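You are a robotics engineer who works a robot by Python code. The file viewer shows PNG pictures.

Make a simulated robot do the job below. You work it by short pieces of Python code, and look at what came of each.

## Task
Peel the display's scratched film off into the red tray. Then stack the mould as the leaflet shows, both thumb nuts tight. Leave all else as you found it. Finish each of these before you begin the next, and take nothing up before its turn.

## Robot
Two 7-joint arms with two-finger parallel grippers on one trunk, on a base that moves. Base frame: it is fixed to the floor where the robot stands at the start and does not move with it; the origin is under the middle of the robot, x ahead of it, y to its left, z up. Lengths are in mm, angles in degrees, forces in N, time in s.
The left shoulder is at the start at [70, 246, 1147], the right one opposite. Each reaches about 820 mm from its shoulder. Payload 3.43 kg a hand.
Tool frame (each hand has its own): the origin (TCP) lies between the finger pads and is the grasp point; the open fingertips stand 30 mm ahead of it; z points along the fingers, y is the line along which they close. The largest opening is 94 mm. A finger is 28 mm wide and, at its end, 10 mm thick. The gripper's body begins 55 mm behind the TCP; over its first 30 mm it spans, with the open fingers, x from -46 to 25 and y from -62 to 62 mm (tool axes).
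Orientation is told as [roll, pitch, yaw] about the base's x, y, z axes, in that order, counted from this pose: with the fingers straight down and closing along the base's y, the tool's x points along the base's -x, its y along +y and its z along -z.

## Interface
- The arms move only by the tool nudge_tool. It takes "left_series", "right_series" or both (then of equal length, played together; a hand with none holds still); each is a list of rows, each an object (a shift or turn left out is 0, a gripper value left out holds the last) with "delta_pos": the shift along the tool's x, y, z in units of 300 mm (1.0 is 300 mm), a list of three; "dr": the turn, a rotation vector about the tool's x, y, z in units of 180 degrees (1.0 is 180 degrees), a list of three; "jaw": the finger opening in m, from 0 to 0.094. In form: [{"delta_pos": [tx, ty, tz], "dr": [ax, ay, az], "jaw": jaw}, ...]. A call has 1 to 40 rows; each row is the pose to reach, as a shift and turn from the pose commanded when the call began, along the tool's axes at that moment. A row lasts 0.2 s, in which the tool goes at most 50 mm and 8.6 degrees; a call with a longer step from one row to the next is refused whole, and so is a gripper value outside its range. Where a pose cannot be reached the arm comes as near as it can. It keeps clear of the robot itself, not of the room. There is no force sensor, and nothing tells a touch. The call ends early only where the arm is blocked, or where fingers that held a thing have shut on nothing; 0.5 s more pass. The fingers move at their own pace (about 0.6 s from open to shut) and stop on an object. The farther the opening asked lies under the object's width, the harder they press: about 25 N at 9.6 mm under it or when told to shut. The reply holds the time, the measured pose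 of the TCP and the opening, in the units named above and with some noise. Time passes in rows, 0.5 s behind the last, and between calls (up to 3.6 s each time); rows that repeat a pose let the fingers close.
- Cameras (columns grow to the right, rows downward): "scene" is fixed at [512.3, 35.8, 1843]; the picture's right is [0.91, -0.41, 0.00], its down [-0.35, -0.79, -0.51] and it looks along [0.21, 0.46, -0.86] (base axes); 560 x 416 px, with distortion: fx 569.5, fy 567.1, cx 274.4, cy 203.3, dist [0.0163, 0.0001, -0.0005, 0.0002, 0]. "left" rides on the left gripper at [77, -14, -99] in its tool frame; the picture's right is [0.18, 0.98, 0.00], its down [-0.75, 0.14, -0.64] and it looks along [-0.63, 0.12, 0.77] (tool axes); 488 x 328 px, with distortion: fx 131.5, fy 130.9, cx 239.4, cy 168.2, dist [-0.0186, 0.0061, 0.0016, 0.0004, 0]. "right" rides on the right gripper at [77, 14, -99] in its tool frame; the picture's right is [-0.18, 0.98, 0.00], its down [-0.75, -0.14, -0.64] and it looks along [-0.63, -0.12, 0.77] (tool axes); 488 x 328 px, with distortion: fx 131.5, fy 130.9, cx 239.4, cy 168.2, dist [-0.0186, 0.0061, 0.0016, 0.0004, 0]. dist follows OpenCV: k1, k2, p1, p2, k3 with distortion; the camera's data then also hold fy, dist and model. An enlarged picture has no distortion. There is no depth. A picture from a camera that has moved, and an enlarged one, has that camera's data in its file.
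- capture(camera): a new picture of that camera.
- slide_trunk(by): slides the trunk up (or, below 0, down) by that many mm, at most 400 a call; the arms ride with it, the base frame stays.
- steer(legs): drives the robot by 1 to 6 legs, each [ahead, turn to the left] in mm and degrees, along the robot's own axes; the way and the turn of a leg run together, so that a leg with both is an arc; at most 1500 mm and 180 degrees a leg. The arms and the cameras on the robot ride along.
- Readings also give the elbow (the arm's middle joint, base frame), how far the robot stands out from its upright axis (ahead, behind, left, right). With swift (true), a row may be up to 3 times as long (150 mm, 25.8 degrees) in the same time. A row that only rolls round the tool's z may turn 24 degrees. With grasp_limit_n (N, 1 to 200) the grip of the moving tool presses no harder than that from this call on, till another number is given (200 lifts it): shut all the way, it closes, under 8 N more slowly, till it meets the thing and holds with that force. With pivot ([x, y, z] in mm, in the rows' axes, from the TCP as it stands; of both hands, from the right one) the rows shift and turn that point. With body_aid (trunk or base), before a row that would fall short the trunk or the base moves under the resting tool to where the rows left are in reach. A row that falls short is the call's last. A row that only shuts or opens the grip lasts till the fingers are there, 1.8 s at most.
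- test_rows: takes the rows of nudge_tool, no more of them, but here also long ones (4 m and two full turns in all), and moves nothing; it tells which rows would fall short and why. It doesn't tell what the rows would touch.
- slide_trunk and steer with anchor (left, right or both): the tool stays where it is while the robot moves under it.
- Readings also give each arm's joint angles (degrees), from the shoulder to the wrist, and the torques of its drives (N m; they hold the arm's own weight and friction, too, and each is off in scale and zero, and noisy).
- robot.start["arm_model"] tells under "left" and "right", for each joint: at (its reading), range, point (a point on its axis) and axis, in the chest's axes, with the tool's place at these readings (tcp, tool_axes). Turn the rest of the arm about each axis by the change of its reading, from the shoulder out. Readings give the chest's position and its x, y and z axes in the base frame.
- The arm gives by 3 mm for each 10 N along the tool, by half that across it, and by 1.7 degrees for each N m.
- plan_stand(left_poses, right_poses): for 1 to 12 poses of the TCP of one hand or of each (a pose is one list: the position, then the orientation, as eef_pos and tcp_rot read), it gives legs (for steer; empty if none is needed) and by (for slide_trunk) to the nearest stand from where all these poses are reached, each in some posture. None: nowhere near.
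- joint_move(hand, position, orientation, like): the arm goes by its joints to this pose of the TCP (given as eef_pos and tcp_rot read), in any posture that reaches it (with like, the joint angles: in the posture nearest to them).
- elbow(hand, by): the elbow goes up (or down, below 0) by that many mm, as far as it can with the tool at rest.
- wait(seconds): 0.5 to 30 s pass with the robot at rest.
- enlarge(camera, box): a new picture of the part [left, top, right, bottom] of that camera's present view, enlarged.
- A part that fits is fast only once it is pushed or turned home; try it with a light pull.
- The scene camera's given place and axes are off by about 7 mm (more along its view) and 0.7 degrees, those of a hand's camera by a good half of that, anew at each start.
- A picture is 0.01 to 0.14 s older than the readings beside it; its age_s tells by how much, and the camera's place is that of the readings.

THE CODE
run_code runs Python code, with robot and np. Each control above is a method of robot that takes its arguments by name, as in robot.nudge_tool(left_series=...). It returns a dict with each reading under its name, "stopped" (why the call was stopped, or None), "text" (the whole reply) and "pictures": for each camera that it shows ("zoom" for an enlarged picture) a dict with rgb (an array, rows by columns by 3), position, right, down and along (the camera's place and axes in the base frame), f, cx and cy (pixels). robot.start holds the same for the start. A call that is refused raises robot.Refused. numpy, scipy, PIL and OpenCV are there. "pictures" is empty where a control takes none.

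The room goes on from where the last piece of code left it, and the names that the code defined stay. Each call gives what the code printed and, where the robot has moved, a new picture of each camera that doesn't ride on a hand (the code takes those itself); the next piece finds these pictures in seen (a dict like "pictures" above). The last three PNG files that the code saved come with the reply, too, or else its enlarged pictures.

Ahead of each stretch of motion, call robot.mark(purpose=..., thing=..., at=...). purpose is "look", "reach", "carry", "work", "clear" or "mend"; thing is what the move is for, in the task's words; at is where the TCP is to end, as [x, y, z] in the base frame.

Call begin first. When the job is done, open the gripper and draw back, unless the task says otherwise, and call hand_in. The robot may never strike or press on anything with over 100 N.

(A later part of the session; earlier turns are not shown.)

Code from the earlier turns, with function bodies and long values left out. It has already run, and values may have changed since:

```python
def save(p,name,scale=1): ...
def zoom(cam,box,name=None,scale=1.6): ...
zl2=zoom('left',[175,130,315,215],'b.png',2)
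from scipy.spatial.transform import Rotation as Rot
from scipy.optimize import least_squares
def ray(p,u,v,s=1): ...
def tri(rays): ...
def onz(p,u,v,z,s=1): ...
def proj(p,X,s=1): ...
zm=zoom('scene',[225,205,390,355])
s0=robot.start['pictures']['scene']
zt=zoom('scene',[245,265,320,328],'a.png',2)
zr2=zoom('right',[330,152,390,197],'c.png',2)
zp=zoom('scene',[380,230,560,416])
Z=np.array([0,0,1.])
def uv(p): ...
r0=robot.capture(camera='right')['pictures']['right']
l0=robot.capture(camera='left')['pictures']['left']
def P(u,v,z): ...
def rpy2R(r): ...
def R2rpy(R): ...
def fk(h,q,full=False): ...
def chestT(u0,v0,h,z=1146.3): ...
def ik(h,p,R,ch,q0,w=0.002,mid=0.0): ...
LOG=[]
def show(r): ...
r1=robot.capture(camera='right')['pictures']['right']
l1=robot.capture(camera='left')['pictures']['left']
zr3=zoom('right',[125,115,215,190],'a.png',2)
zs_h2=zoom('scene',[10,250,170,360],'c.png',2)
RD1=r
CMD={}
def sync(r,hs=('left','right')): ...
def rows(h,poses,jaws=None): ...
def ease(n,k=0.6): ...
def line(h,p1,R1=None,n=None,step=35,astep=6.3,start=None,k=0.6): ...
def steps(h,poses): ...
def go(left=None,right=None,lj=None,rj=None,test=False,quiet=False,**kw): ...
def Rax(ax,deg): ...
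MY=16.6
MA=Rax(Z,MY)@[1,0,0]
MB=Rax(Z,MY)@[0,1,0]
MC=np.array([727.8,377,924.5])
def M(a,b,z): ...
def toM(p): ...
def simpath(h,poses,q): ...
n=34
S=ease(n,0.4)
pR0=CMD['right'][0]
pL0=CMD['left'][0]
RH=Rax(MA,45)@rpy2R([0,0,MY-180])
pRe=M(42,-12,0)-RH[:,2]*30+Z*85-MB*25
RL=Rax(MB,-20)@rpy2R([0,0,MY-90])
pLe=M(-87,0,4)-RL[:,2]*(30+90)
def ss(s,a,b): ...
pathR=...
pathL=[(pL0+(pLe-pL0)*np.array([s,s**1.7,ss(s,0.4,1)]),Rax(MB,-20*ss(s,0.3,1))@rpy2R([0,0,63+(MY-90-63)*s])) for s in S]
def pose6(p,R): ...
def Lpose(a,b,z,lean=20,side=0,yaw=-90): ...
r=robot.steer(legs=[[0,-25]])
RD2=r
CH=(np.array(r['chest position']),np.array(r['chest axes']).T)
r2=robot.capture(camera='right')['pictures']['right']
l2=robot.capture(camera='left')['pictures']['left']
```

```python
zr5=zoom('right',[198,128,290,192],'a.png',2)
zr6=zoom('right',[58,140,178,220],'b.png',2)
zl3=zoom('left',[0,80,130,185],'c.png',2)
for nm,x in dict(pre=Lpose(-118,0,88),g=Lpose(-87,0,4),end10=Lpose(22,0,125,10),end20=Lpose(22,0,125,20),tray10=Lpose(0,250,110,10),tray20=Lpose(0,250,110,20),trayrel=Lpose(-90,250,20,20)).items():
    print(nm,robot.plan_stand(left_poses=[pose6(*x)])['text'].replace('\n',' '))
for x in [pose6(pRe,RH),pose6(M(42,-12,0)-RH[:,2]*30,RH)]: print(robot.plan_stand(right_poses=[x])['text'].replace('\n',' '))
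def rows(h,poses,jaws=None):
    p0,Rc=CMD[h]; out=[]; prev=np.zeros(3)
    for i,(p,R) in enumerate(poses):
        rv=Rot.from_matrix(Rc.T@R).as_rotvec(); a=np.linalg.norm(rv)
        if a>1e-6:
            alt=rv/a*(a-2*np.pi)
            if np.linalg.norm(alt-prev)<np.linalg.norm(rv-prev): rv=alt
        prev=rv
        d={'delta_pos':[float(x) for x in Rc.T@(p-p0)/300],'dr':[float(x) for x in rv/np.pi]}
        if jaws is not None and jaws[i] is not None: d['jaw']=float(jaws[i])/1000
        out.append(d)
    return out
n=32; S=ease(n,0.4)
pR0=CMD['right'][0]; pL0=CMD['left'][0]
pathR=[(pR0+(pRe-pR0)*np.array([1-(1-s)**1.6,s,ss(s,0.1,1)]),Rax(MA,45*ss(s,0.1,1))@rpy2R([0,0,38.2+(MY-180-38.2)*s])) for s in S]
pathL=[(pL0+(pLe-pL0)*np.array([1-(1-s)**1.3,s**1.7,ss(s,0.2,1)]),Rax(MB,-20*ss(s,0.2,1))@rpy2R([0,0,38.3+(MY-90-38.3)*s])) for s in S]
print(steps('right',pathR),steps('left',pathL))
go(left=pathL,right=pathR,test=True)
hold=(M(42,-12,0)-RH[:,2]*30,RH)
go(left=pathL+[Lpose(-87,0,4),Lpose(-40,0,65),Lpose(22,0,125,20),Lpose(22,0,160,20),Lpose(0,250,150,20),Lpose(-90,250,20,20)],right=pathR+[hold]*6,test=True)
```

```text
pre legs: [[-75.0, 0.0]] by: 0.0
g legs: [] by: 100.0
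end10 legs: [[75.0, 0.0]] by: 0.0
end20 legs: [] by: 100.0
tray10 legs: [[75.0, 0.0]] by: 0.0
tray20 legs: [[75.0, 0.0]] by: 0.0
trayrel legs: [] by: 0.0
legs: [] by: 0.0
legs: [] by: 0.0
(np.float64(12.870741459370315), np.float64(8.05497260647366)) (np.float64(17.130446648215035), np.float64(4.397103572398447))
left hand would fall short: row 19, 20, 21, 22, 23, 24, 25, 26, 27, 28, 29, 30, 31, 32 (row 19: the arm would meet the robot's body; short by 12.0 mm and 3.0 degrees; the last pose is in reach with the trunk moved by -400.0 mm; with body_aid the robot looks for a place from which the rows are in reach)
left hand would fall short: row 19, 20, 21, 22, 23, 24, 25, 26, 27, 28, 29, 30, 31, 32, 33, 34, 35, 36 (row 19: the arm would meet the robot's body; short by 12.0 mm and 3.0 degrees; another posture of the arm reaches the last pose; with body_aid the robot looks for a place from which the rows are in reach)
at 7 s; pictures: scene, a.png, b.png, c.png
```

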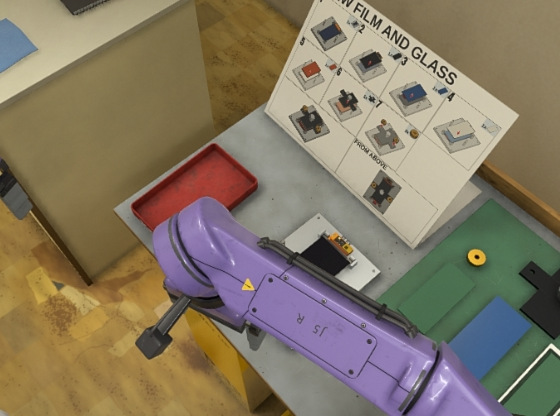

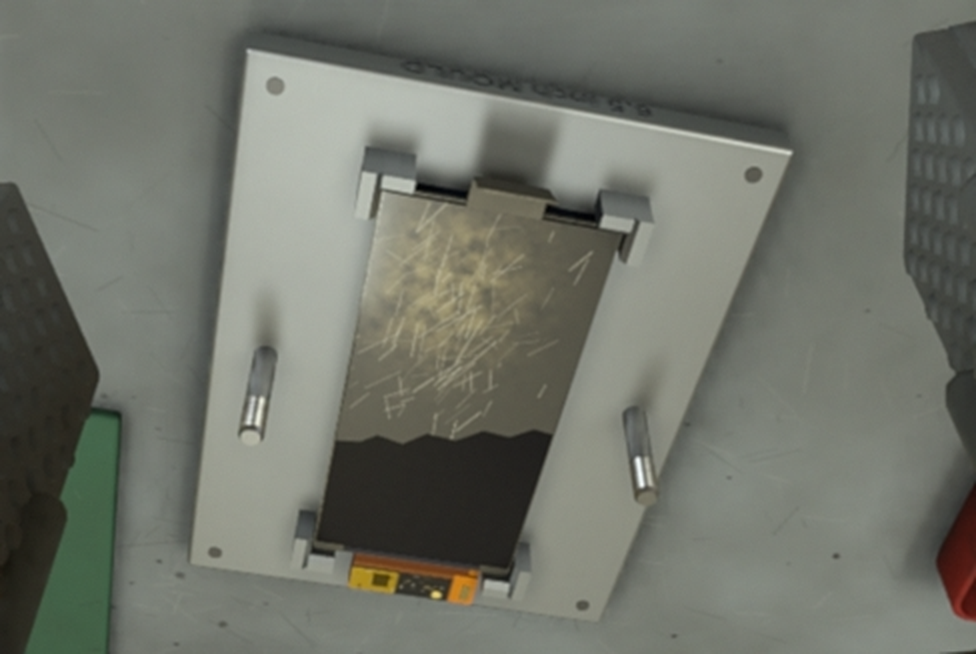

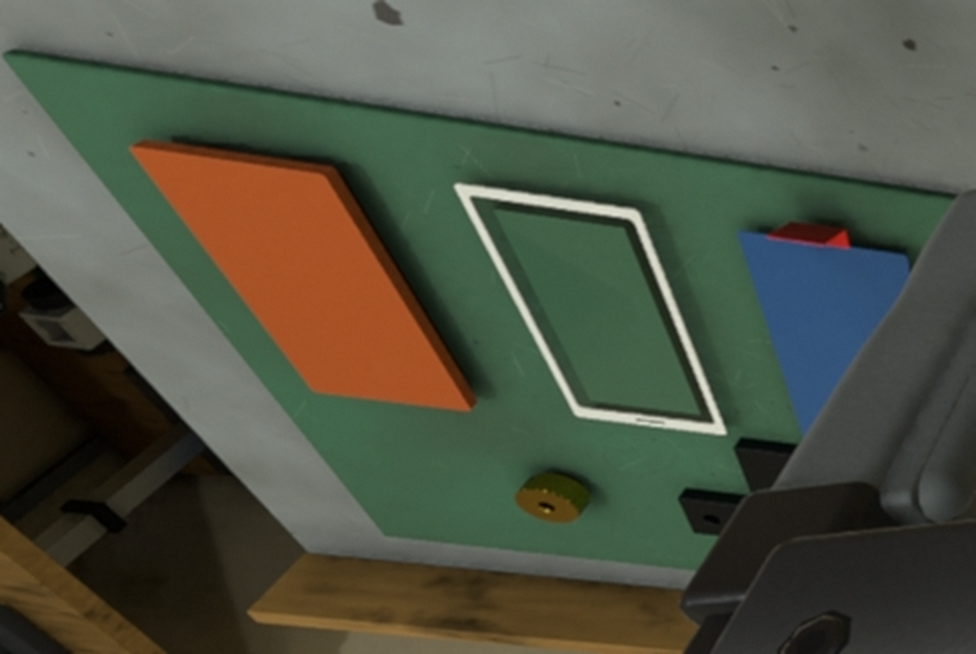

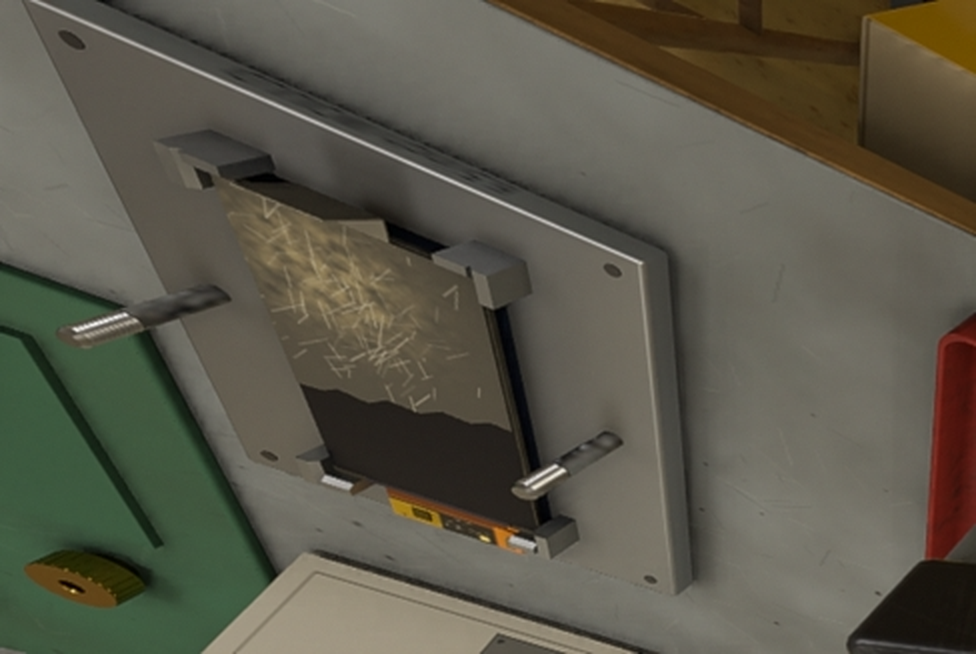

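```python
simpath('left',pathL,r['left_joint angles'])
cl=tuple(CMD['left'])
print('right first')
go(left=[cl]*4+pathL[3::4]+[Lpose(-87,0,4),Lpose(-40,0,65),Lpose(22,0,125,20)],right=pathR[7::8]+[pathR[-1]]*8+[hold]*3,test=True)
print('right far away')
far=(P(800,-250,1100),rpy2R([0,0,-60]))
go(left=[cl]+pathL[3::4]+[Lpose(-87,0,4),Lpose(-40,0,65),Lpose(22,0,125,20),Lpose(22,0,160,20),Lpose(0,250,150,20),Lpose(-90,250,20,20)],right=[far]*15,test=True)
print('tray')
go(left=[Lpose(0,250,150,20),Lpose(-90,250,20,20)],test=True)
for x in (Lpose(-118,0,88),Lpose(-87,0,4),Lpose(22,0,125,20),Lpose(0,250,150,20)):
    q,e=ik('left',*x,CH,np.array([115,40,-70,100,-80,80,0.]),mid=0.5); print(q.round(0),e,uv(CH[0]+CH[1]@fk('left',q,True)[2][3]).round(0))
    q,e=ik('left',*x,CH,np.array([115,40,70,100,-30,-80,-30.]),mid=0.5); print(q.round(0),e,uv(CH[0]+CH[1]@fk('left',q,True)[2][3]).round(0))
```

```text
3 [165. -10. -37. 109.  41. -78. -31.] 0.0 elbow [ 365.  199. 1419.]
7 [166. -11. -30. 108.  41. -78. -37.] 0.0 elbow [ 368.  192. 1418.]
11 [167. -11. -22. 108.  39. -75. -45.] 0.0 elbow [ 364.  185. 1419.]
15 [170. -10. -11. 112.  36. -65. -56.] 0.0 elbow [ 354.  183. 1422.]
19 [170. -23.  -8. 116.  54. -60. -81.] 0.8 elbow [ 372.  120. 1405.]
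20 [170. -23.  -5. 116.  54. -58. -84.] 4.2 elbow [ 372.  119. 1405.]
21 [170. -23.  -2. 116.  54. -55. -87.] 7.4 elbow [ 373.  118. 1404.]
23 [170.   0.  14. 119.  10. -40. -63.] 0.0 elbow [ 341.  218. 1426.]
27 [168.  -2.  23. 120.   2. -34. -65.] 0.0 elbow [ 350.  206. 1424.]
31 [168.  -3.  30. 120.  -4. -33. -63.] 0.0 elbow [ 354.  197. 1423.]
right first
left hand would fall short: row 9, 10, 11, 12, 13, 14, 15 (row 9: the arm would meet the robot's body; short by 42.0 mm and 11.0 degrees; another posture of the arm reaches the last pose; with body_aid the robot looks for a place from which the rows are in reach)
right far away
left hand would fall short: row 6, 7, 8, 9, 10, 11, 12, 13, 14 (row 6: the arm would meet the robot's body; short by 40.0 mm and 10.0 degrees; another posture of the arm reaches the last pose; with body_aid the robot looks for a place from which the rows are in reach)
tray
every row is in reach
[ 170.  -15.   23.  118. -164.   34.   66.] 20.312175578445665 [ 363.  141. 1414.]
[120.  35.  74. 120. -62. -83.  -4.] 0.00033409176737119476 [ 422.  410. 1265.]
[149.  -3.  31. 115. -37. -25. -40.] 0.023451457112070657 [ 434.  227. 1380.]
[115.  29.  64. 115. -75. -70.  -5.] 0.0024613969429465054 [ 455.  392. 1246.]
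[143.  -2.  37.  83. -15. -56. -52.] 0.025380081294038705 [ 453.  236. 1363.]
[118.  16.  72.  83. -52. -83. -23.] 9.743511185435787e-05 [ 486.  336. 1272.]
[ 141.  -18.  -24.   76. -155.   70.   25.] 0.0022538884417186364 [ 473.  193. 1348.]
[118.  40.  70.  76. -47. -88. -53.] 6.709319580453374e-05 [ 407.  428. 1249.]
at 7 s; pictures: scene
```

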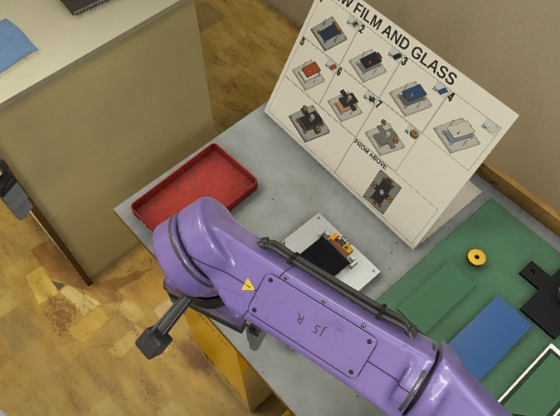

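```python
robot.mark(purpose='reach',thing='the display (to hold it down)',at=[float(x) for x in hold[0].round()])
r=go(right=pathR,rj=[None]*6+[0]*26); RD3=r
r3=robot.capture(camera='right')['pictures']['right']; save(r3,'a.png',2)
```

```text
right meas-cmd [-0.18  1.39  0.19] [-0.22  0.04  0.1 ]
t 13.5 stopped None
left [310.0, 618.0, 1119.1] [0.0, 0.0, 38.3] 94.3 q [166.4, -9.1, -41.8, 111.2, 39.1, -77.3, -25.7] tq [6.68, -3.26, -1.85, -7.66, -0.02, 0.04, -0.05]
right [784.5, 334.6, 1030.9] [-44.8, -0.1, -163.3] 0.0 q [84.3, 45.2, 99.9, 95.9, 85.3, 63.3, 50.3] tq [16.99, 0.31, 7.93, 0.46, 0.27, -0.59, 0.01]
base [290.0, 33.4, 38.1] chest [286.7, 32.0, 1146.3]
at 14 s; pictures: scene, a.png
```

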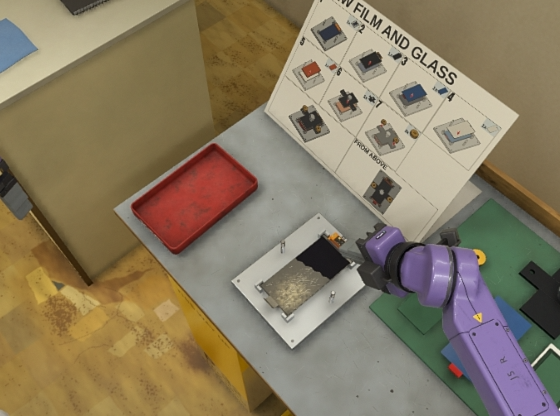

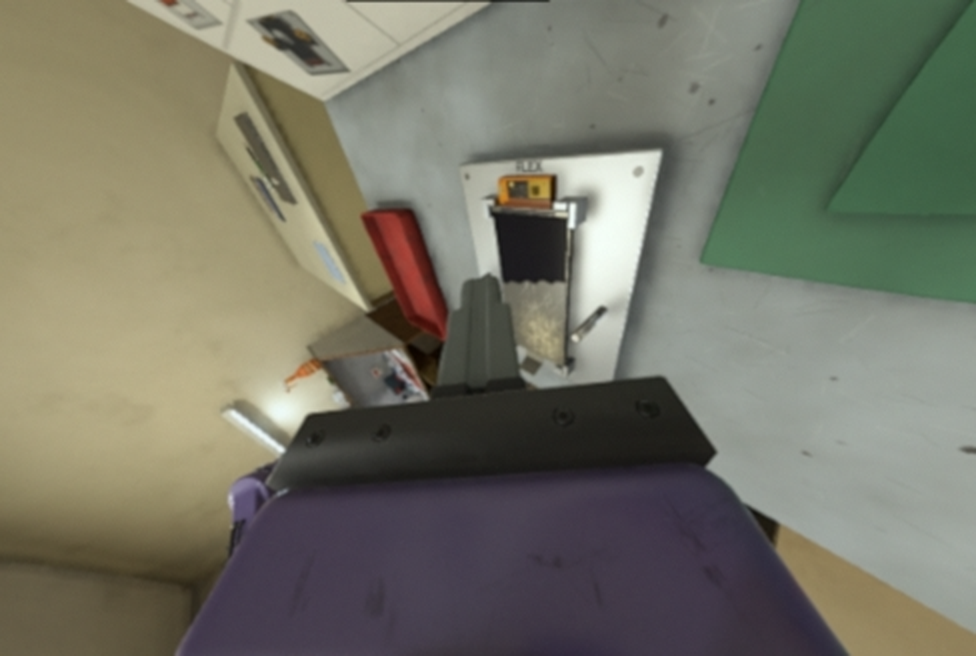

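```python
zr7=zoom('right',[225,60,345,140],'a.png',2)
zr8=zoom('right',[215,125,325,199],'b.png',2)
zs_h3=zoom('scene',[320,215,413,284],'c.png',2)
```

```text
at 14 s; pictures: a.png, b.png, c.png
```

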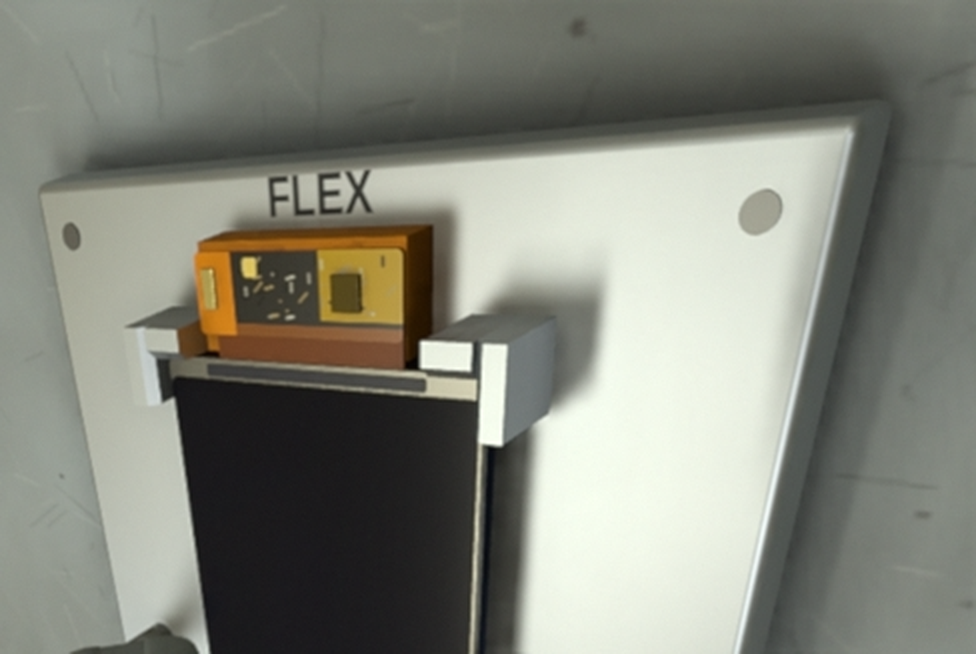

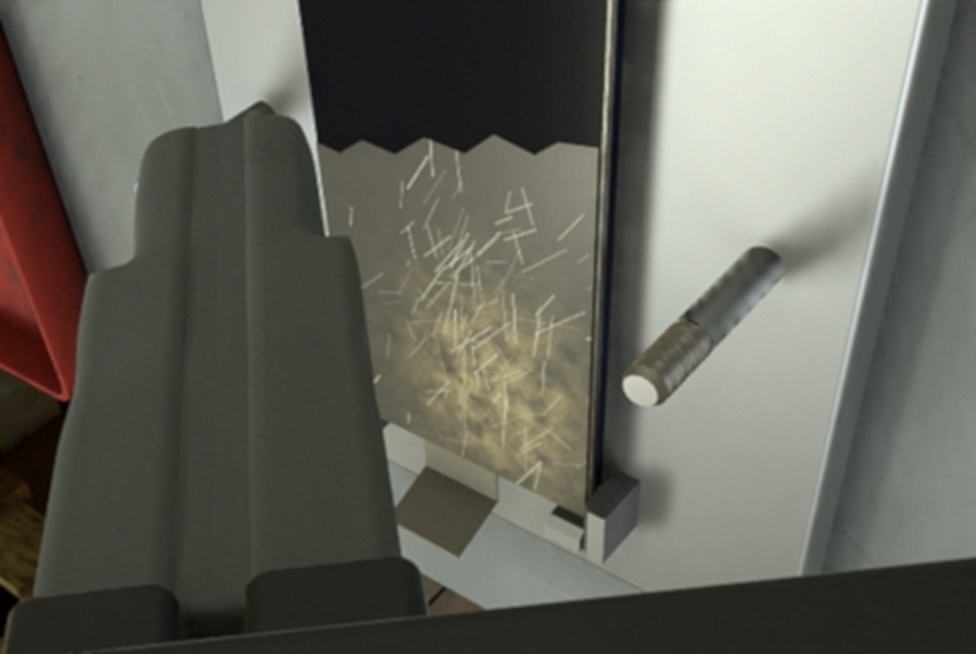

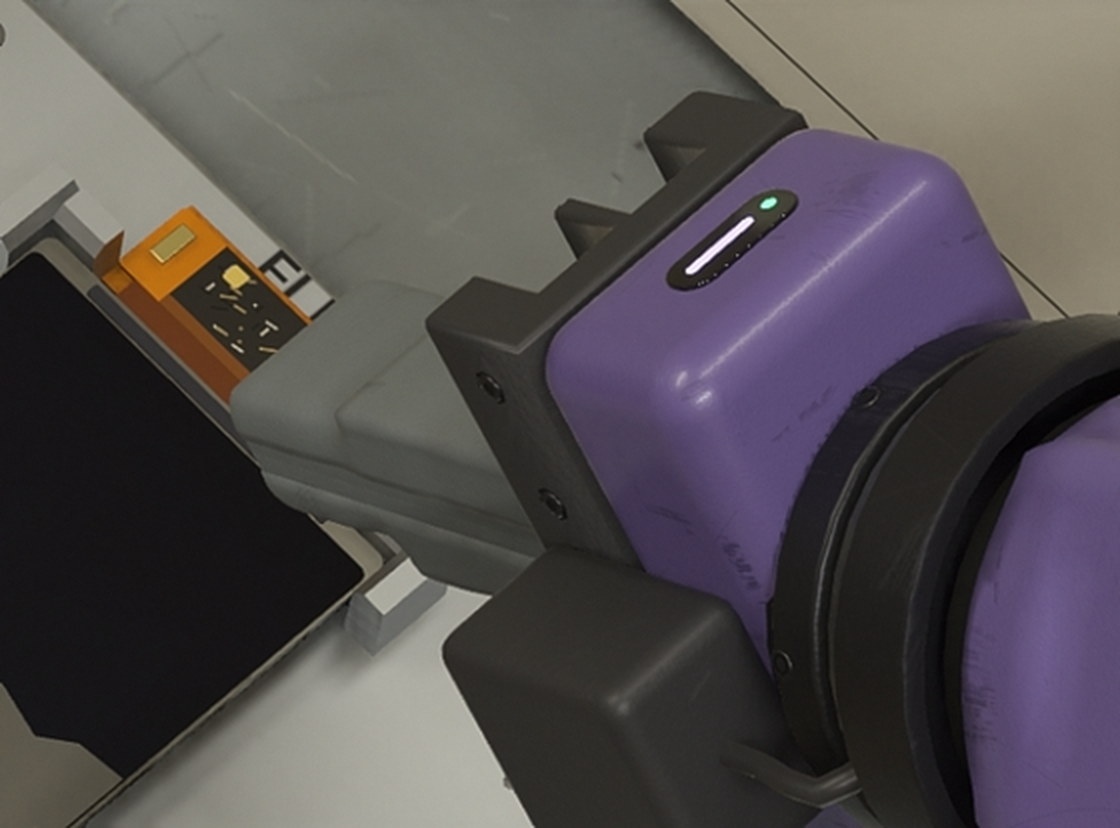

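```python
zr9=zoom('right',[260,0,440,140])
robot.mark(purpose='reach',thing="the scratched film's tab",at=[float(x) for x in Lpose(-87,0,4)[0].round()])
pp=Lpose(-87-0.342*80,0,4+0.94*80)
r=robot.joint_move(hand='left',position=pose6(*pp)[:3],orientation=pose6(*pp)[3:],like=[120,35,74,120,-62,-83,-4]); LOG.append(r); show(r); RD4=r
CMD['left']=[pp[0],pp[1]]; print(pose6(*pp))
l3=robot.capture(camera='left')['pictures']['left']; save(l3,'a.png',2); save(zr9,'b.png',2)
```

```text
t 16.8 stopped None
left [607.6, 341.1, 1030.9] [19.9, 0.2, -73.3] 94.3 q [122.9, 33.5, 69.4, 119.6, -62.6, -78.4, -5.3] tq [8.81, 1.23, 4.99, -3.22, -0.21, 0.14, -0.07]
right [784.4, 334.3, 1031.2] [-44.7, 0.0, -163.2] 0.0 q [84.3, 45.2, 99.9, 96.0, 85.3, 63.3, 50.2] tq [16.25, 0.98, 8.33, 1.13, 0.15, -0.54, 0.02]
base [290.0, 33.4, 38.1] chest [286.3, 32.2, 1147.4]
[608.3732616560436, 341.3973430125775, 1031.8907786235773, 20.0, 0.0, -73.4]
at 17 s; pictures: scene, a.png, b.png
```

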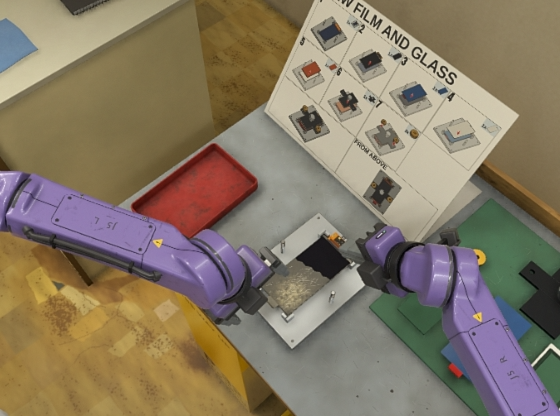

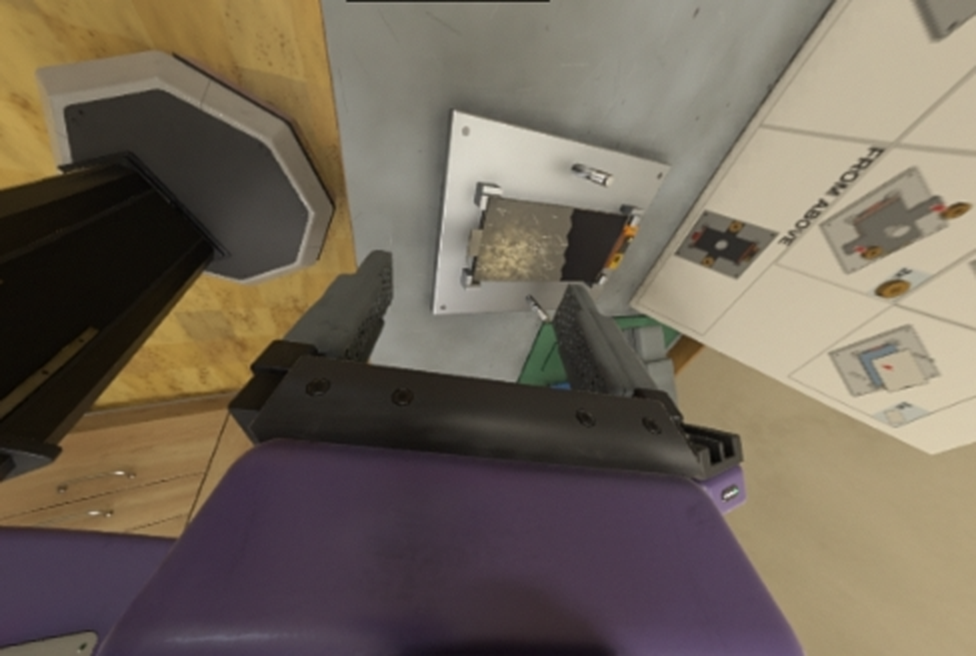

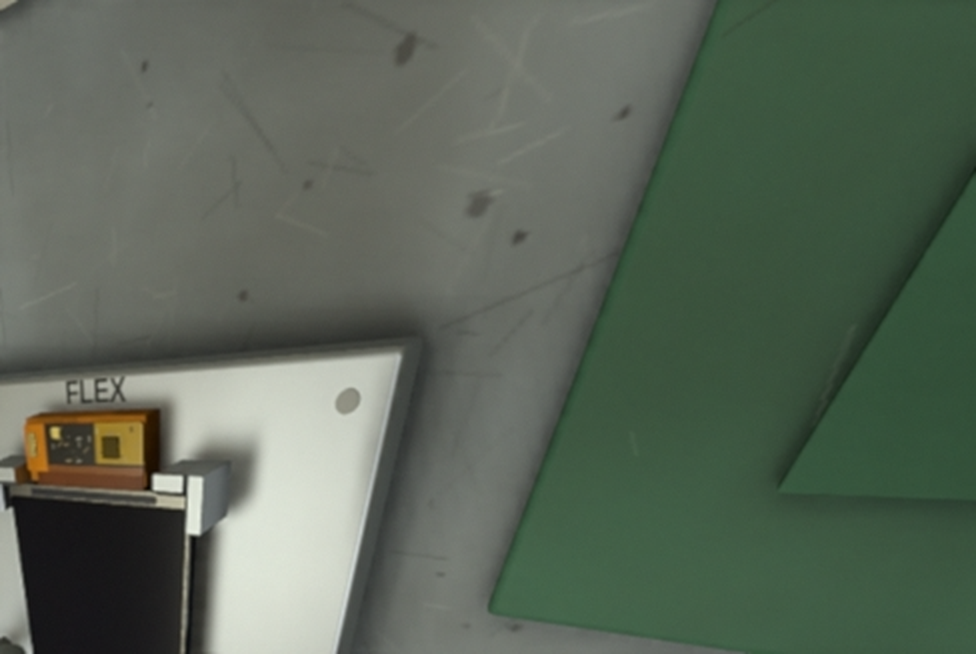

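```python
zl4=zoom('left',[205,50,345,165],'a.png',2)
zl5=zoom('left',[212,88,300,147],'b.png',2)
zs_h4=zoom('scene',[210,240,320,325],'c.png',2)
```

```text
at 17 s; pictures: a.png, b.png, c.png
```

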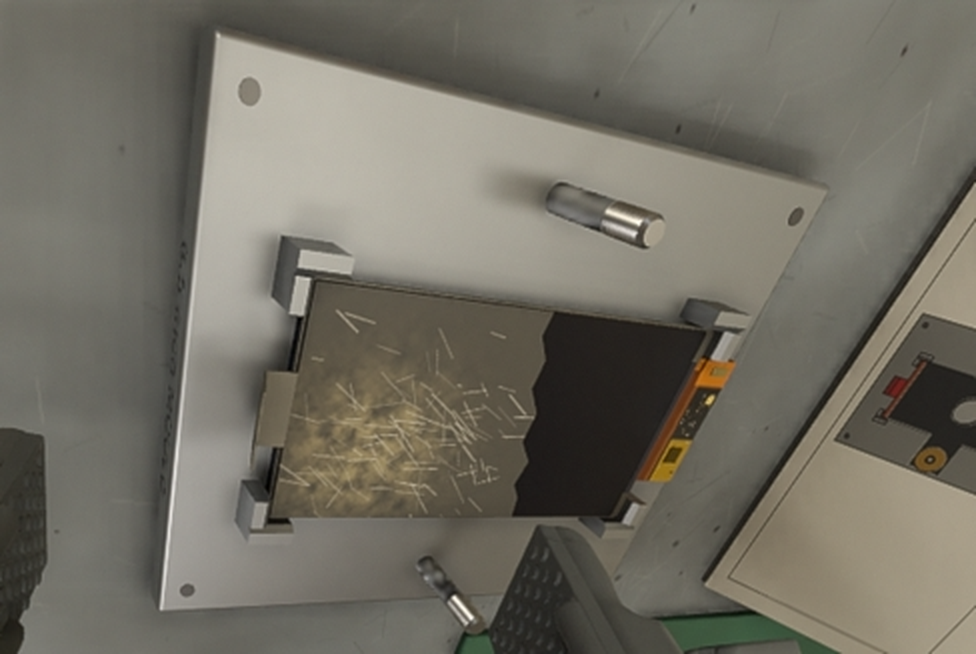

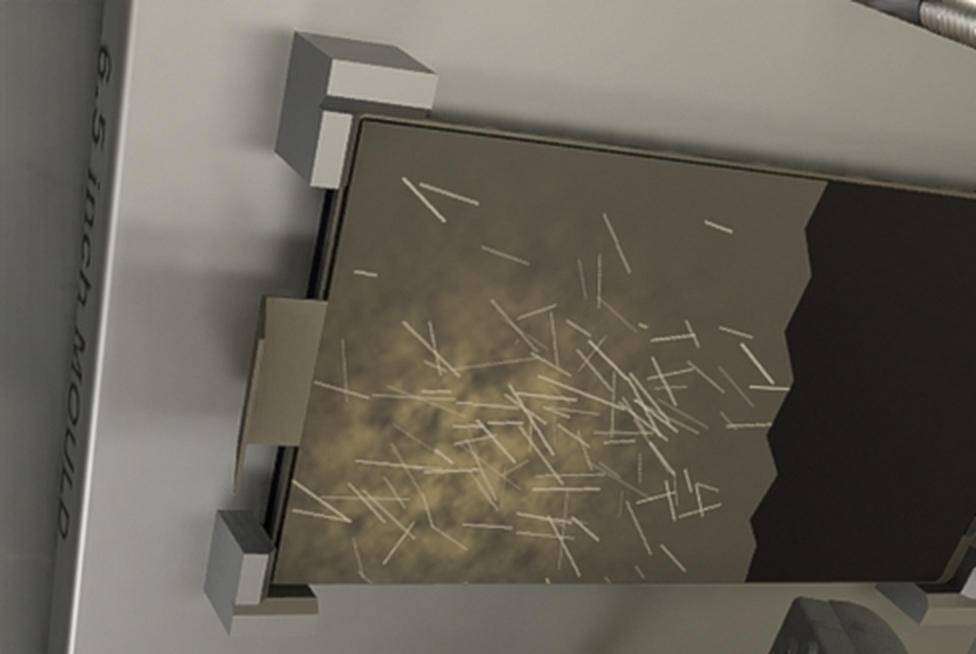

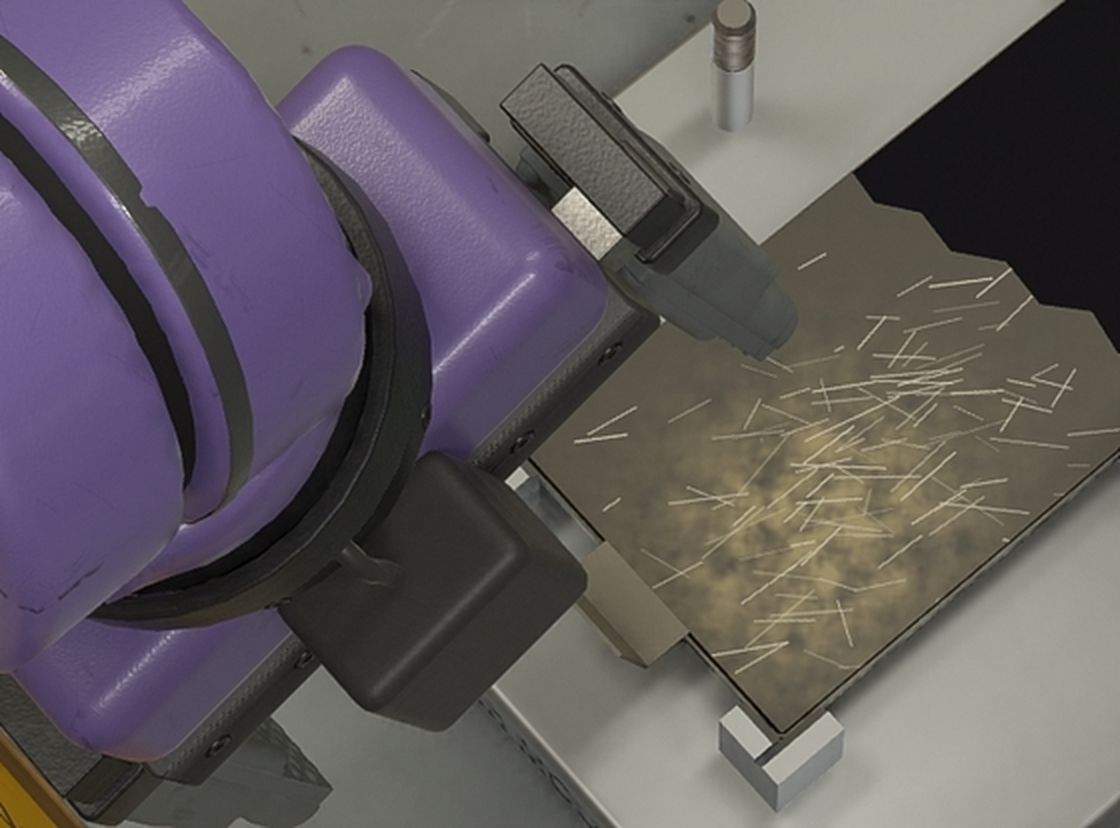

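```python
def camR(p):
    R=np.array([p['right'],p['down'],p['along']],float).T; u,_,v=np.linalg.svd(R); return u@v
def tool(r,h): return np.array(r[h+'_eef_pos'],float),rpy2R(r[h+'_tcp_rot'])
zrs=zoom('right',[140,120,350,245],'a.png',2); zls=zoom('left',[140,115,350,240],'b.png',2)
for h,lst in (('right',[(r0,robot.start),(r1,RD1),(r2,RD2),(r3,RD3),(zr7,RD3),(zrs,RD4)]),('left',[(l0,robot.start),(l1,RD1),(l2,RD2),(l3,RD4),(zls,RD4)])):
    for p,rd in lst:
        t,R=tool(rd,h); print(h,R.T@(p['position']-t),Rot.from_matrix(R.T@camR(p)).as_euler('xyz',degrees=True))
for rd in (robot.start,RD1,RD2,RD3,RD4):
    for h in ('left','right'):
        t,R=fk(h,rd[h+'_joint angles']); cR=np.array(rd['chest axes']).T
        print(h,rd['chest position']+cR@t-rd[h+'_eef_pos'],end=' ')
    print()
```

```text
right [ 77.27  12.1  -97.87] [-39.85   0.02 100.64]
right [ 79.06  14.65 -99.24] [-39.99  -0.04 100.46]
right [ 78.26  13.27 -97.68] [-39.83  -0.07 100.57]
right [  76.06   17.08 -100.58] [-39.96  -0.03 100.51]
right [  76.06   17.08 -100.58] [-39.96  -0.03 100.51]
right [  76.17   17.25 -100.5 ] [-39.98  -0.09 100.57]
left [ 76.8  -17.33 -98.73] [-39.99  -0.09  79.53]
left [ 79.09 -15.49 -99.6 ] [-39.97  -0.08  79.24]
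left [ 79.24 -15.15 -99.5 ] [-39.97   0.02  79.47]
left [  75.3   -12.27 -100.3 ] [-39.84  -0.    79.44]
left [  75.3   -12.27 -100.3 ] [-39.84  -0.    79.44]
left [ 1.22 -0.38 -1.02] right [-0.    0.24 -0.35] 
left [-0.28  0.88 -0.93] right [-0.63  1.08 -0.13] 
left [-2.01 -0.2  -0.16] right [-0.67  1.16 -1.27] 
left [-2.13 -0.08 -0.07] right [ 0.45  0.36 -2.49] 
left [0.75 1.38 0.92] right [-0.62  0.9  -1.59]
at 17 s; pictures: a.png, b.png
```

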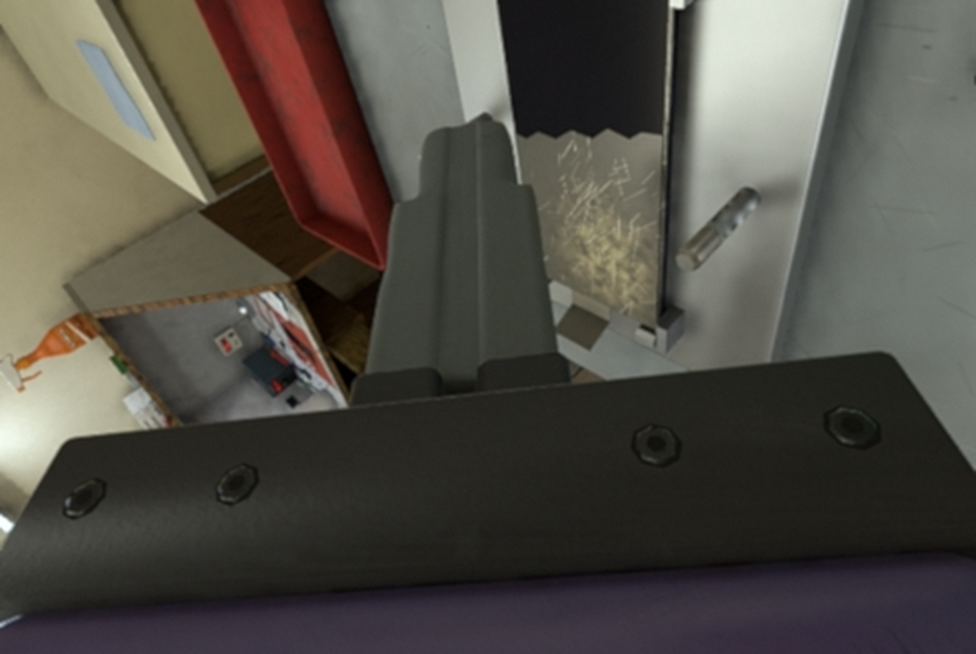

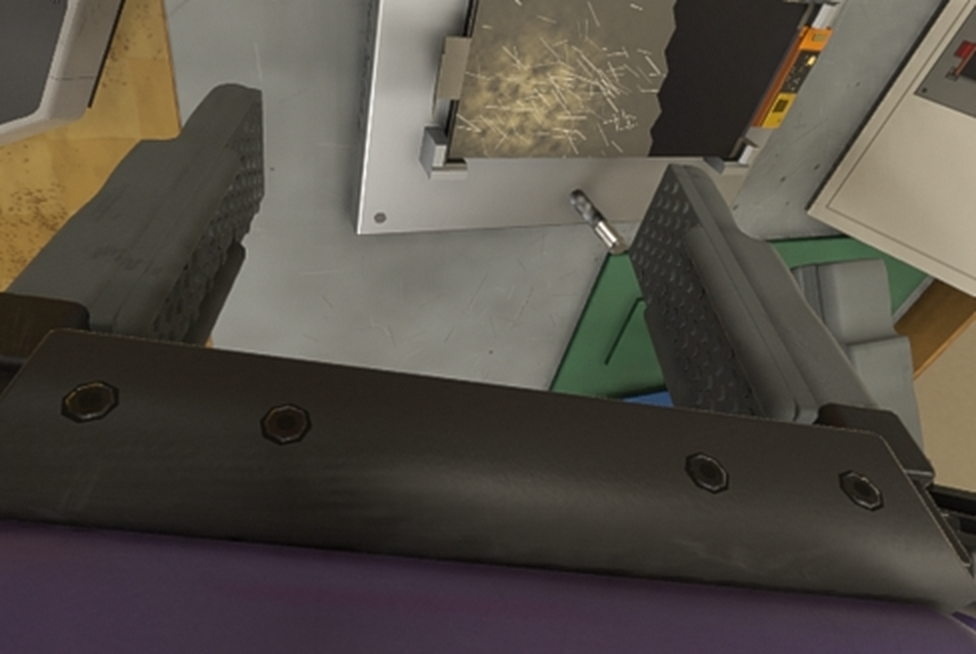

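```python
def blob(p,U_,V_,rad,s=2,dark=True):
    g=p['rgb'].astype(float).mean(2); u=(U_+.5)/s-.5; v=(V_+.5)/s-.5; rr=rad/s
    yy,xx=np.mgrid[:g.shape[0],:g.shape[1]]
    for it in range(3):
        d=np.hypot(xx-u,yy-v); bg=np.median(g[(d>rr*1.3)&(d<rr*1.7+1)]); fg=np.median(g[d<max(1.2,rr*.4)])
        w=np.clip(((g-bg)/(fg-bg)-.25)/.5,0,1)*(d<rr*1.35+.5); u,v=(w*xx).sum()/w.sum(),(w*yy).sum()/w.sum()
    return (u+.5)*s-.5,(v+.5)*s-.5
NOM={'right':(np.array([77,14.3,-99.]),Rot.from_euler('xyz',[-39.95,0,100.56],degrees=True).as_matrix()),'left':(np.array([77,-14.3,-99.]),Rot.from_euler('xyz',[-39.95,0,79.44],degrees=True).as_matrix())}
ST={'R0':('right',robot.start,r0),'R1':('right',RD1,r1),'R2':('right',RD2,r2),'R3':('right',RD3,r3),'L0':('left',robot.start,l0),'L2':('left',RD2,l2),'L3':('left',RD4,l3)}
OBS=[]
def nrm(p,U_,V_,s=2): return ((U_+.5)/s-.5-p['cx'])/p['f'],((V_+.5)/s-.5-p['cy'])/p['f']
def add(st,p,sig=1.5,**pts):
    for n,q in pts.items():
        sg=sig
        if len(q)==3:
            b=blob(p,*q)
            if np.hypot(b[0]-q[0],b[1]-q[1])>3.5: print('blob moved',st,n,q,b); q=q[:2]
            else: q=b; sg=0.6
        OBS.append((st,n,*nrm(p,*q),2*p['f']/sg))
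add('S',zm,sNL=(180,419,9),sFL=(621,71,8),sFR=(922,363,9),sNR=(477,750,9),pLt=(426,199),pRt=(700,483))
add('L0',zl2,sNL=(279,357,5))
add('R0',zr2,sNL=(590,153,14),sFL=(521,630,10),pLt=(632,548),t5=(368,332),t6=(258,364),t3=(324,303),t4=(217,333))
add('R1',zr3,sNR=(362,131,9),sFR=(244,490,7),pRt=(257,408),mat=(178,343),rest=(52,362))
add('R2',zr5,sNR=(275,85,10),sNL=(753,174,9),sFR=(214,552,7),sFL=(582,605,7),pRt=(250,437),pLt=(645,498),mat=(121,412))
add('L2',zl3,sNR=(71,39,13),sNL=(612,270,9),sFR=(268,456,9),sFL=(650,579,6),pRt=(72,338),pLt=(521,492))
add('R3',zr7,sFL=(71,236,13),sFR=(760,211,24))
add('R3',zr8,pRt=(640,390),t3=(426,466),t4=(497,501),t6=(459,556),t2=(497,476),t1=(424,440),k1=(363,140),k2=(427,137),k3=(494,134),k4=(560,142),v1=(340,152),v2=(395,153),v3=(463,153),v4=(536,155))
add('R3',zr9,sig=2.5,mat=(491,609),rest=(780,489))
add('L3',zl4,sNL=(249,91,14),sFL=(796,216,10),sNR=(187,590,8),pLt=(653,233),pRt=(476,626))
add('L3',zl5,t1=(328,301),t2=(299,446),t3=(264,296),t5=(261,339),t6=(235,492),k1=(811,273),k2=(793,381),k3=(777,473),k4=(757,566),v1=(805,229),v2=(785,330),v3=(766,436),v4=(750,520))
add('S',zt,sig=2,t1=(393,403),t2=(505,523),t3=(339,446),t4=(448,571),t5=(299,429),t6=(411,556))
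add('S',zs_h4,sig=2,k1=(921,212),k2=(1006,262),k3=(1091,312),v1=(874,203),v2=(950,250),v3=(1040,303))
add('S',zp,mat=(243,344),rest=(370,351))
TOBS=[]  # (viewer station or cam, tool station, sx, idx, x, y, w)
def addt(view,st,p,sx,d,sig=2):
    for i,q in d.items(): TOBS.append((view,st,sx,i,*nrm(p,*q),2*p['f']/sig))
addt('R3','R3',zrs,1,{0:(84,497),1:(237,484),2:(656,444),3:(852,426)})
addt('L3','L3',zls,1,{0:(90,401),1:(286,423),2:(707,472),3:(861,490)})
addt('S','L3',zs_h4,-1,{3:(610,351),2:(521,441),1:(305,658),0:(218,746)},3)
addt('S','R3',zs_h3,-1,{0:(490,387),1:(552,504)},3)
addt('S','R1',zs_h2,1,{2:(349,339),1:(614,348),0:(724,352)},3)
LEVEL=[['sNL','sFL','sFR','sNR'],['k1','k2','k3','k4','v1','v2','v3','v4'],['pLt','pRt']]
SOL={}
def rv(x): return Rot.from_rotvec(np.radians(x)).as_matrix()
def BA(verbose=True):
    global LM,MNT,SC,TP,BIAS
    sts=list(ST); names=sorted({o[1] for o in OBS}); names=[n for n in names if len({o[0] for o in OBS if o[1]==n})>1]
    obs=[o for o in OBS if o[1] in names]; si={s:i for i,s in enumerate(sts)}; si['S']=len(sts); ni={n:i for i,n in enumerate(names)}
    hi=np.array([ST[s][0]=='right' for s in sts]).astype(int); hs=['left','right']
    tp=np.array([tool(ST[s][1],ST[s][0])[0] for s in sts]); tR=np.array([tool(ST[s][1],ST[s][0])[1] for s in sts])
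    cp=np.array([ST[s][2]['position'] for s in sts]); cR=np.array([camR(ST[s][2]) for s in sts])
    np_=np.array([NOM[h][0] for h in hs]); nR=np.array([NOM[h][1] for h in hs])
    oi=np.array([si[o[0]] for o in obs]); oj=np.array([ni[o[1]] for o in obs]); oxy=np.array([o[2:4] for o in obs]); ow=np.array([o[4] for o in obs])
    ti=np.array([si[o[0]] for o in TOBS]); tj=np.array([si[o[1]] for o in TOBS]); tsx=np.array([o[2] for o in TOBS]); tk=np.array([o[3] for o in TOBS]); txy=np.array([o[4:6] for o in TOBS]); tw=np.array([o[6] for o in TOBS])
    CP0=np.vstack([cp,s0['position']]); CR0=np.concatenate([cR,camR(s0)[None]])
    X0=np.array([tri([(CP0[si[o[0]]],(lambda d:d/np.linalg.norm(d))(CR0[si[o[0]]]@[o[2],o[3],1])) for o in obs if o[1]==n])[0] for n in names])
    K=len(sts); sR=camR(s0)
    def un(x):
        m=x[:12].reshape(2,6); sc=x[12:18]; b=x[18:30].reshape(2,2,3); g=x[30:34]; T=x[34:34+6*K].reshape(K,6); X=X0+x[34+6*K:].reshape(-1,3)
        Tp=tp+T[:,:3]; TR=rv(T[:,3:])@tR; mp=np_+m[:,:3]; mR=nR@rv(m[:,3:])
        CP=np.vstack([Tp+np.einsum('kij,kj->ki',TR,mp[hi]),s0['position']+sc[:3]]); CR=np.concatenate([TR@mR[hi],(sR@rv(sc[3:]))[None]])
        return m,sc,b,g,T,X,Tp,TR,mp,mR,CP,CR
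    def f(x):
        m,sc,b,g,T,X,Tp,TR,mp,mR,CP,CR=un(x)
        c=np.einsum('kji,kj->ki',CR[oi],X[oj]-CP[oi]); r1_=(c[:,:2]/c[:,2:]-oxy)*ow[:,None]
        ys=np.array([-38-g[2],-22-g[1],22+g[1],38+g[2]]); Q=np.stack([tsx*(24+g[0]),ys[tk],np.full(len(tk),-50+g[3])],1)
        W=Tp[tj]+np.einsum('kij,kj->ki',TR[tj],Q); c=np.einsum('kji,kj->ki',CR[ti],W-CP[ti]); r2_=(c[:,:2]/c[:,2:]-txy)*tw[:,None]
        r3_=(T[:,:3]+b[hi,0])/0.6; r4=T[:,3:]/0.1
        r5=(Tp+np.einsum('kij,kj->ki',TR,np_[hi])+b[hi,1]-cp)/0.6; D=TR@nR[hi]@cR.transpose(0,2,1); r6=np.degrees(np.stack([D[:,2,1],D[:,0,2],D[:,1,0]],1))/0.1
        lv=[(X[[ni[n] for n in L if n in ni],2]-X[[ni[n] for n in L if n in ni],2].mean())/0.1 for L in LEVEL if sum(n in ni for n in L)>1]
        return np.concatenate([r1_.ravel(),r2_.ravel(),r3_.ravel(),r4.ravel(),r5.ravel(),r6.ravel(),(m/[3,3,3,.4,.4,.4]).ravel(),sc/[7,7,9,.7,.7,.7],b.ravel()/1.5,g/30]+lv)
    s=least_squares(f,np.zeros(34+6*K+3*len(names)),x_scale='jac',max_nfev=15)
    s=least_squares(f,s.x,loss='soft_l1',f_scale=2,x_scale='jac',max_nfev=15)
    m,sc,b,g,T,X,Tp,TR,mp,mR,CP,CR=un(s.x); sd=np.sqrt(np.diag(np.linalg.inv(s.jac.T@s.jac)))
    LM=dict(zip(names,X)); MNT={h:(mp[i],mR[i]) for i,h in enumerate(hs)}; SC=(CP[-1],CR[-1]); TP={k:(Tp[i],TR[i]) for k,i in si.items() if k!='S'}; BIAS={h:b[i] for i,h in enumerate(hs)}
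    SOL['cam']={k:(CP[i],CR[i]) for k,i in si.items()}
    if verbose:
        print('cost',s.cost,len(s.fun)-len(s.x)); print('mount',m,'sd',sd[:12]); print('scene',sc,'bias',b.reshape(4,3),'g',g)
        for i,k in enumerate(sts): print(k,'true-read',T[i],'true-camplace',Tp[i]+TR[i]@np_[hi[i]]-cp[i])
        e=np.linalg.norm(s.fun[:2*len(obs)].reshape(-1,2),axis=1); print([(obs[i][0],obs[i][1],round(e[i],1)) for i in np.argsort(-e)[:8]])
        print(s.fun[2*len(obs):2*len(obs)+2*len(TOBS)].round(1))
BA()
for n in LM: print(n,LM[n],toM(LM[n]))
```

```text
cost 59.37548132827433 188
mount [[-2.83  0.74 -1.53 -0.28 -0.05 -0.16]
 [ 0.88 -1.45  0.43  0.   -0.43 -0.44]] sd [0.27 0.16 1.   0.08 0.07 0.08 0.29 0.18 1.01 0.06 0.08 0.07]
scene [-2.    1.62 -8.19 -0.31 -0.06  0.31] bias [[-0.14  1.45 -0.8 ]
 [ 0.19 -0.57 -0.14]
 [ 0.13  0.65  0.74]
 [-0.28 -1.45 -0.02]] g [  0.49  -0.45   1.32 -15.03]
R0 true-read [-0.04 -0.66 -0.52  0.07 -0.01 -0.05] true-camplace [0.24 1.5  0.62]
R1 true-read [-0.13 -0.48 -0.12 -0.04 -0.05  0.  ] true-camplace [ 1.04  1.26 -0.36]
R2 true-read [-0.25 -0.43 -1.09 -0.06  0.03 -0.02] true-camplace [0.15 1.28 0.31]
R3 true-read [-0.15 -1.18 -1.36  0.09 -0.08  0.04] true-camplace [-0.17  2.01 -0.49]
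L0 true-read [ 0.19 -2.01  0.44 -0.03 -0.05 -0.03] true-camplace [-0.11  1.11  0.65]
L2 true-read [-1.16 -1.61  0.77 -0.    0.01 -0.05] true-camplace [0.03 0.5  0.28]
L3 true-read [ 1.34 -0.95  1.34  0.02  0.03  0.02] true-camplace [-0.53  0.22 -0.53]
[('L3', 'k4', np.float64(8.6)), ('R3', 'k4', np.float64(4.2)), ('S', 't3', np.float64(1.8)), ('S', 'pLt', np.float64(1.4)), ('R0', 'sNL', np.float64(1.4)), ('R3', 'k2', np.float64(1.4)), ('R0', 't5', np.float64(1.3)), ('S', 't1', np.float64(1.3))]
[ 0.4  0.3  0.1 -0.3 -0.2  0.2 -0.2  0.1 -0.3  0.2 -0.3  0.3 -0.1 -0.2  0.2 -0.4  0.2  0.4  0.3  0.1  0.6 -0.3  0.   0.1  0.1 -0.5  0.1 -0.6 -0.4  0.  -0.1
  0.4 -0.2  0.5]
k1 [721.3  391.85 927.87] [-1.99 16.09  3.37]
k2 [731.13 376.56 927.88] [ 3.07 -1.37  3.38]
k3 [740.52 361.96 927.88] [  7.89 -18.04   3.38]
k4 [747.64 347.65 928.01] [ 10.63 -33.79   3.51]
mat [792.67 277.47 904.57] [  33.73 -113.91  -19.93]
pLt [701.57 428.35 957.27] [-10.47  56.71  32.77]
pRt [735.78 309.93 957.28] [-11.51 -66.55  32.78]
rest [833.4  253.15 910.66] [  65.82 -148.86  -13.84]
sFL [789.79 462.96 917.09] [83.96 64.66 -7.41]
sFR [829.3  328.81 917.02] [ 83.5  -75.18  -7.48]
sNL [607.91 409.36 917.06] [-105.64   65.26   -7.44]
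sNR [647.33 275.36 917.06] [-106.15  -74.41   -7.44]
t1 [644.53 358.58 927.95] [-85.06   6.14   3.45]
t2 [650.7  337.51 928.13] [-85.17 -15.82   3.63]
t3 [635.3  356.   927.94] [-94.64   6.31   3.44]
t4 [641.44 334.94 927.65] [-94.77 -15.63   3.15]
t5 [629.72 354.29 943.88] [-100.48    6.25   19.38]
t6 [635.86 333.25 943.84] [-100.61  -15.66   19.34]
v1 [714.8  396.91 927.91] [-6.77 22.79  3.41]
v2 [723.06 382.96 927.9 ] [-2.84  7.06  3.4 ]
v3 [732.91 367.06 927.93] [  2.06 -10.99   3.43]
v4 [741.42 352.63 927.91] [  6.09 -27.24   3.41]
at 17 s; pictures: none, as the robot has not moved
```

```python
OBS[:]=[o for o in OBS if o[1]!='k4']; BA(False)
def setM():
    global MY,MA,MB,MC
    d=LM['sFL']+LM['sFR']-LM['sNL']-LM['sNR']; e=LM['sFL']-LM['sFR']+LM['sNL']-LM['sNR']
    MY=np.degrees(np.arctan2(d[1],d[0]))*.65+.35*(np.degrees(np.arctan2(e[1],e[0]))-90); MA=Rax(Z,MY)@[1,0,0]; MB=Rax(Z,MY)@[0,1,0]
    MC=(LM['sFL']+LM['sFR']+LM['sNL']+LM['sNR'])/4
setM(); print(MY,MC)   # from now on z=0 is the mould plate's top
for n in LM: print(n,toM(LM[n]),end='; ')
def withpose(p,c,R):
    q=dict(p); q['position']=np.array(c); q['right'],q['down'],q['along']=R[:,0],R[:,1],R[:,2]; return q
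def intool(p,h): return withpose(p,*MNT[h])
def fixd(p,st): return withpose(p,*SOL['cam'][st])
def onplane(p,u,v,ax,val,s=2):
    o,d=ray(p,u,v,s); return o+d*(val-o[ax])/d[ax]
print()
q=intool(zls,'left')
for (u,v),y in (((261,92),-47.1),((264,195),-47.1),((669,166),47.1),((630,250),47.1)): print(onplane(q,u,v,1,y),onplane(q,u,v,2,30))
q=intool(zr5,'right')
for (u,v),y in (((15,185),-47),((98,372),-47),((913,36),47),((904,262),47)): print(onplane(q,u,v,1,y),onplane(q,u,v,2,30))
q=intool(zr8,'right')
for u,v in ((222,123),(180,128),(150,145),(138,180),(134,262),(90,275),(280,116),(303,135),(314,170),(328,237),(350,238)): print(onplane(q,u,v,0,14),onplane(q,u,v,0,12))
```

```text
16.39804600160754 [718.64 369.13 916.99]
k1 [ 9.06 21.04 10.71]; k2 [14.17  3.58 10.72]; k3 [ 19.05 -13.06  10.73]; mat [  45.2  -108.84  -12.48]; pLt [ 0.39 61.62 40.22]; pRt [ -0.21 -61.63  40.23]; rest [  77.41 -143.66   -6.4 ]; sFL [94.81 69.91  0.03]; sFR [ 94.84 -69.91  -0.04]; sNL [-94.82  69.84   0.  ]; sNR [-94.83 -69.84   0.  ]; t1 [-74.02  10.79  10.88]; t2 [-74.05 -11.17  11.07]; t3 [-83.61  10.92  10.88]; t4 [-83.65 -11.01  10.57]; t5 [-89.45  10.85  26.82]; t6 [-89.5  -11.06  26.78]; v1 [ 4.25 27.71 10.75]; v2 [ 8.24 12.   10.74]; v3 [13.18 -6.03 10.77]; v4 [ 17.27 -22.27  10.75]; 
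[ 14.55 -47.1   26.36] [ 12.84 -48.06  30.  ]
[-11.89 -47.1   26.41] [-14.32 -48.05  30.  ]
[13.88 47.1  26.74] [12.33 48.65 30.  ]
[-11.5   47.1   26.97] [-13.54  48.54  30.  ]
[ 14.25 -47.    26.95] [ 12.7  -48.45  30.  ]
[-11.75 -47.    26.92] [-13.95 -48.47  30.  ]
[14.79 47.   26.31] [12.93 48.01 30.  ]
[-11.88  47.    25.98] [-14.78  48.1   30.  ]
[14.    0.14 28.42] [12.   -0.26 32.39]
[14.   -5.07 28.91] [12.   -5.63 32.9 ]
[14.   -8.63 25.79] [12.   -9.31 29.68]
[14.   -9.59 17.78] [ 12.   -10.29  21.42]
[14.   -8.9   0.79] [12.   -9.58  3.9 ]
[ 14.   -13.48  -0.41] [ 12.   -14.31   2.66]
[14.    7.21 27.77] [12.    7.03 31.72]
[14.    9.72 22.15] [12.    9.63 25.92]
[14.   10.55 13.77] [12.   10.48 17.29]
[14.   11.23  0.03] [12.   11.18  3.12]
[14.   13.4  -0.74] [12.   13.42  2.32]
at 17 s; pictures: none, as the robot has not moved
```

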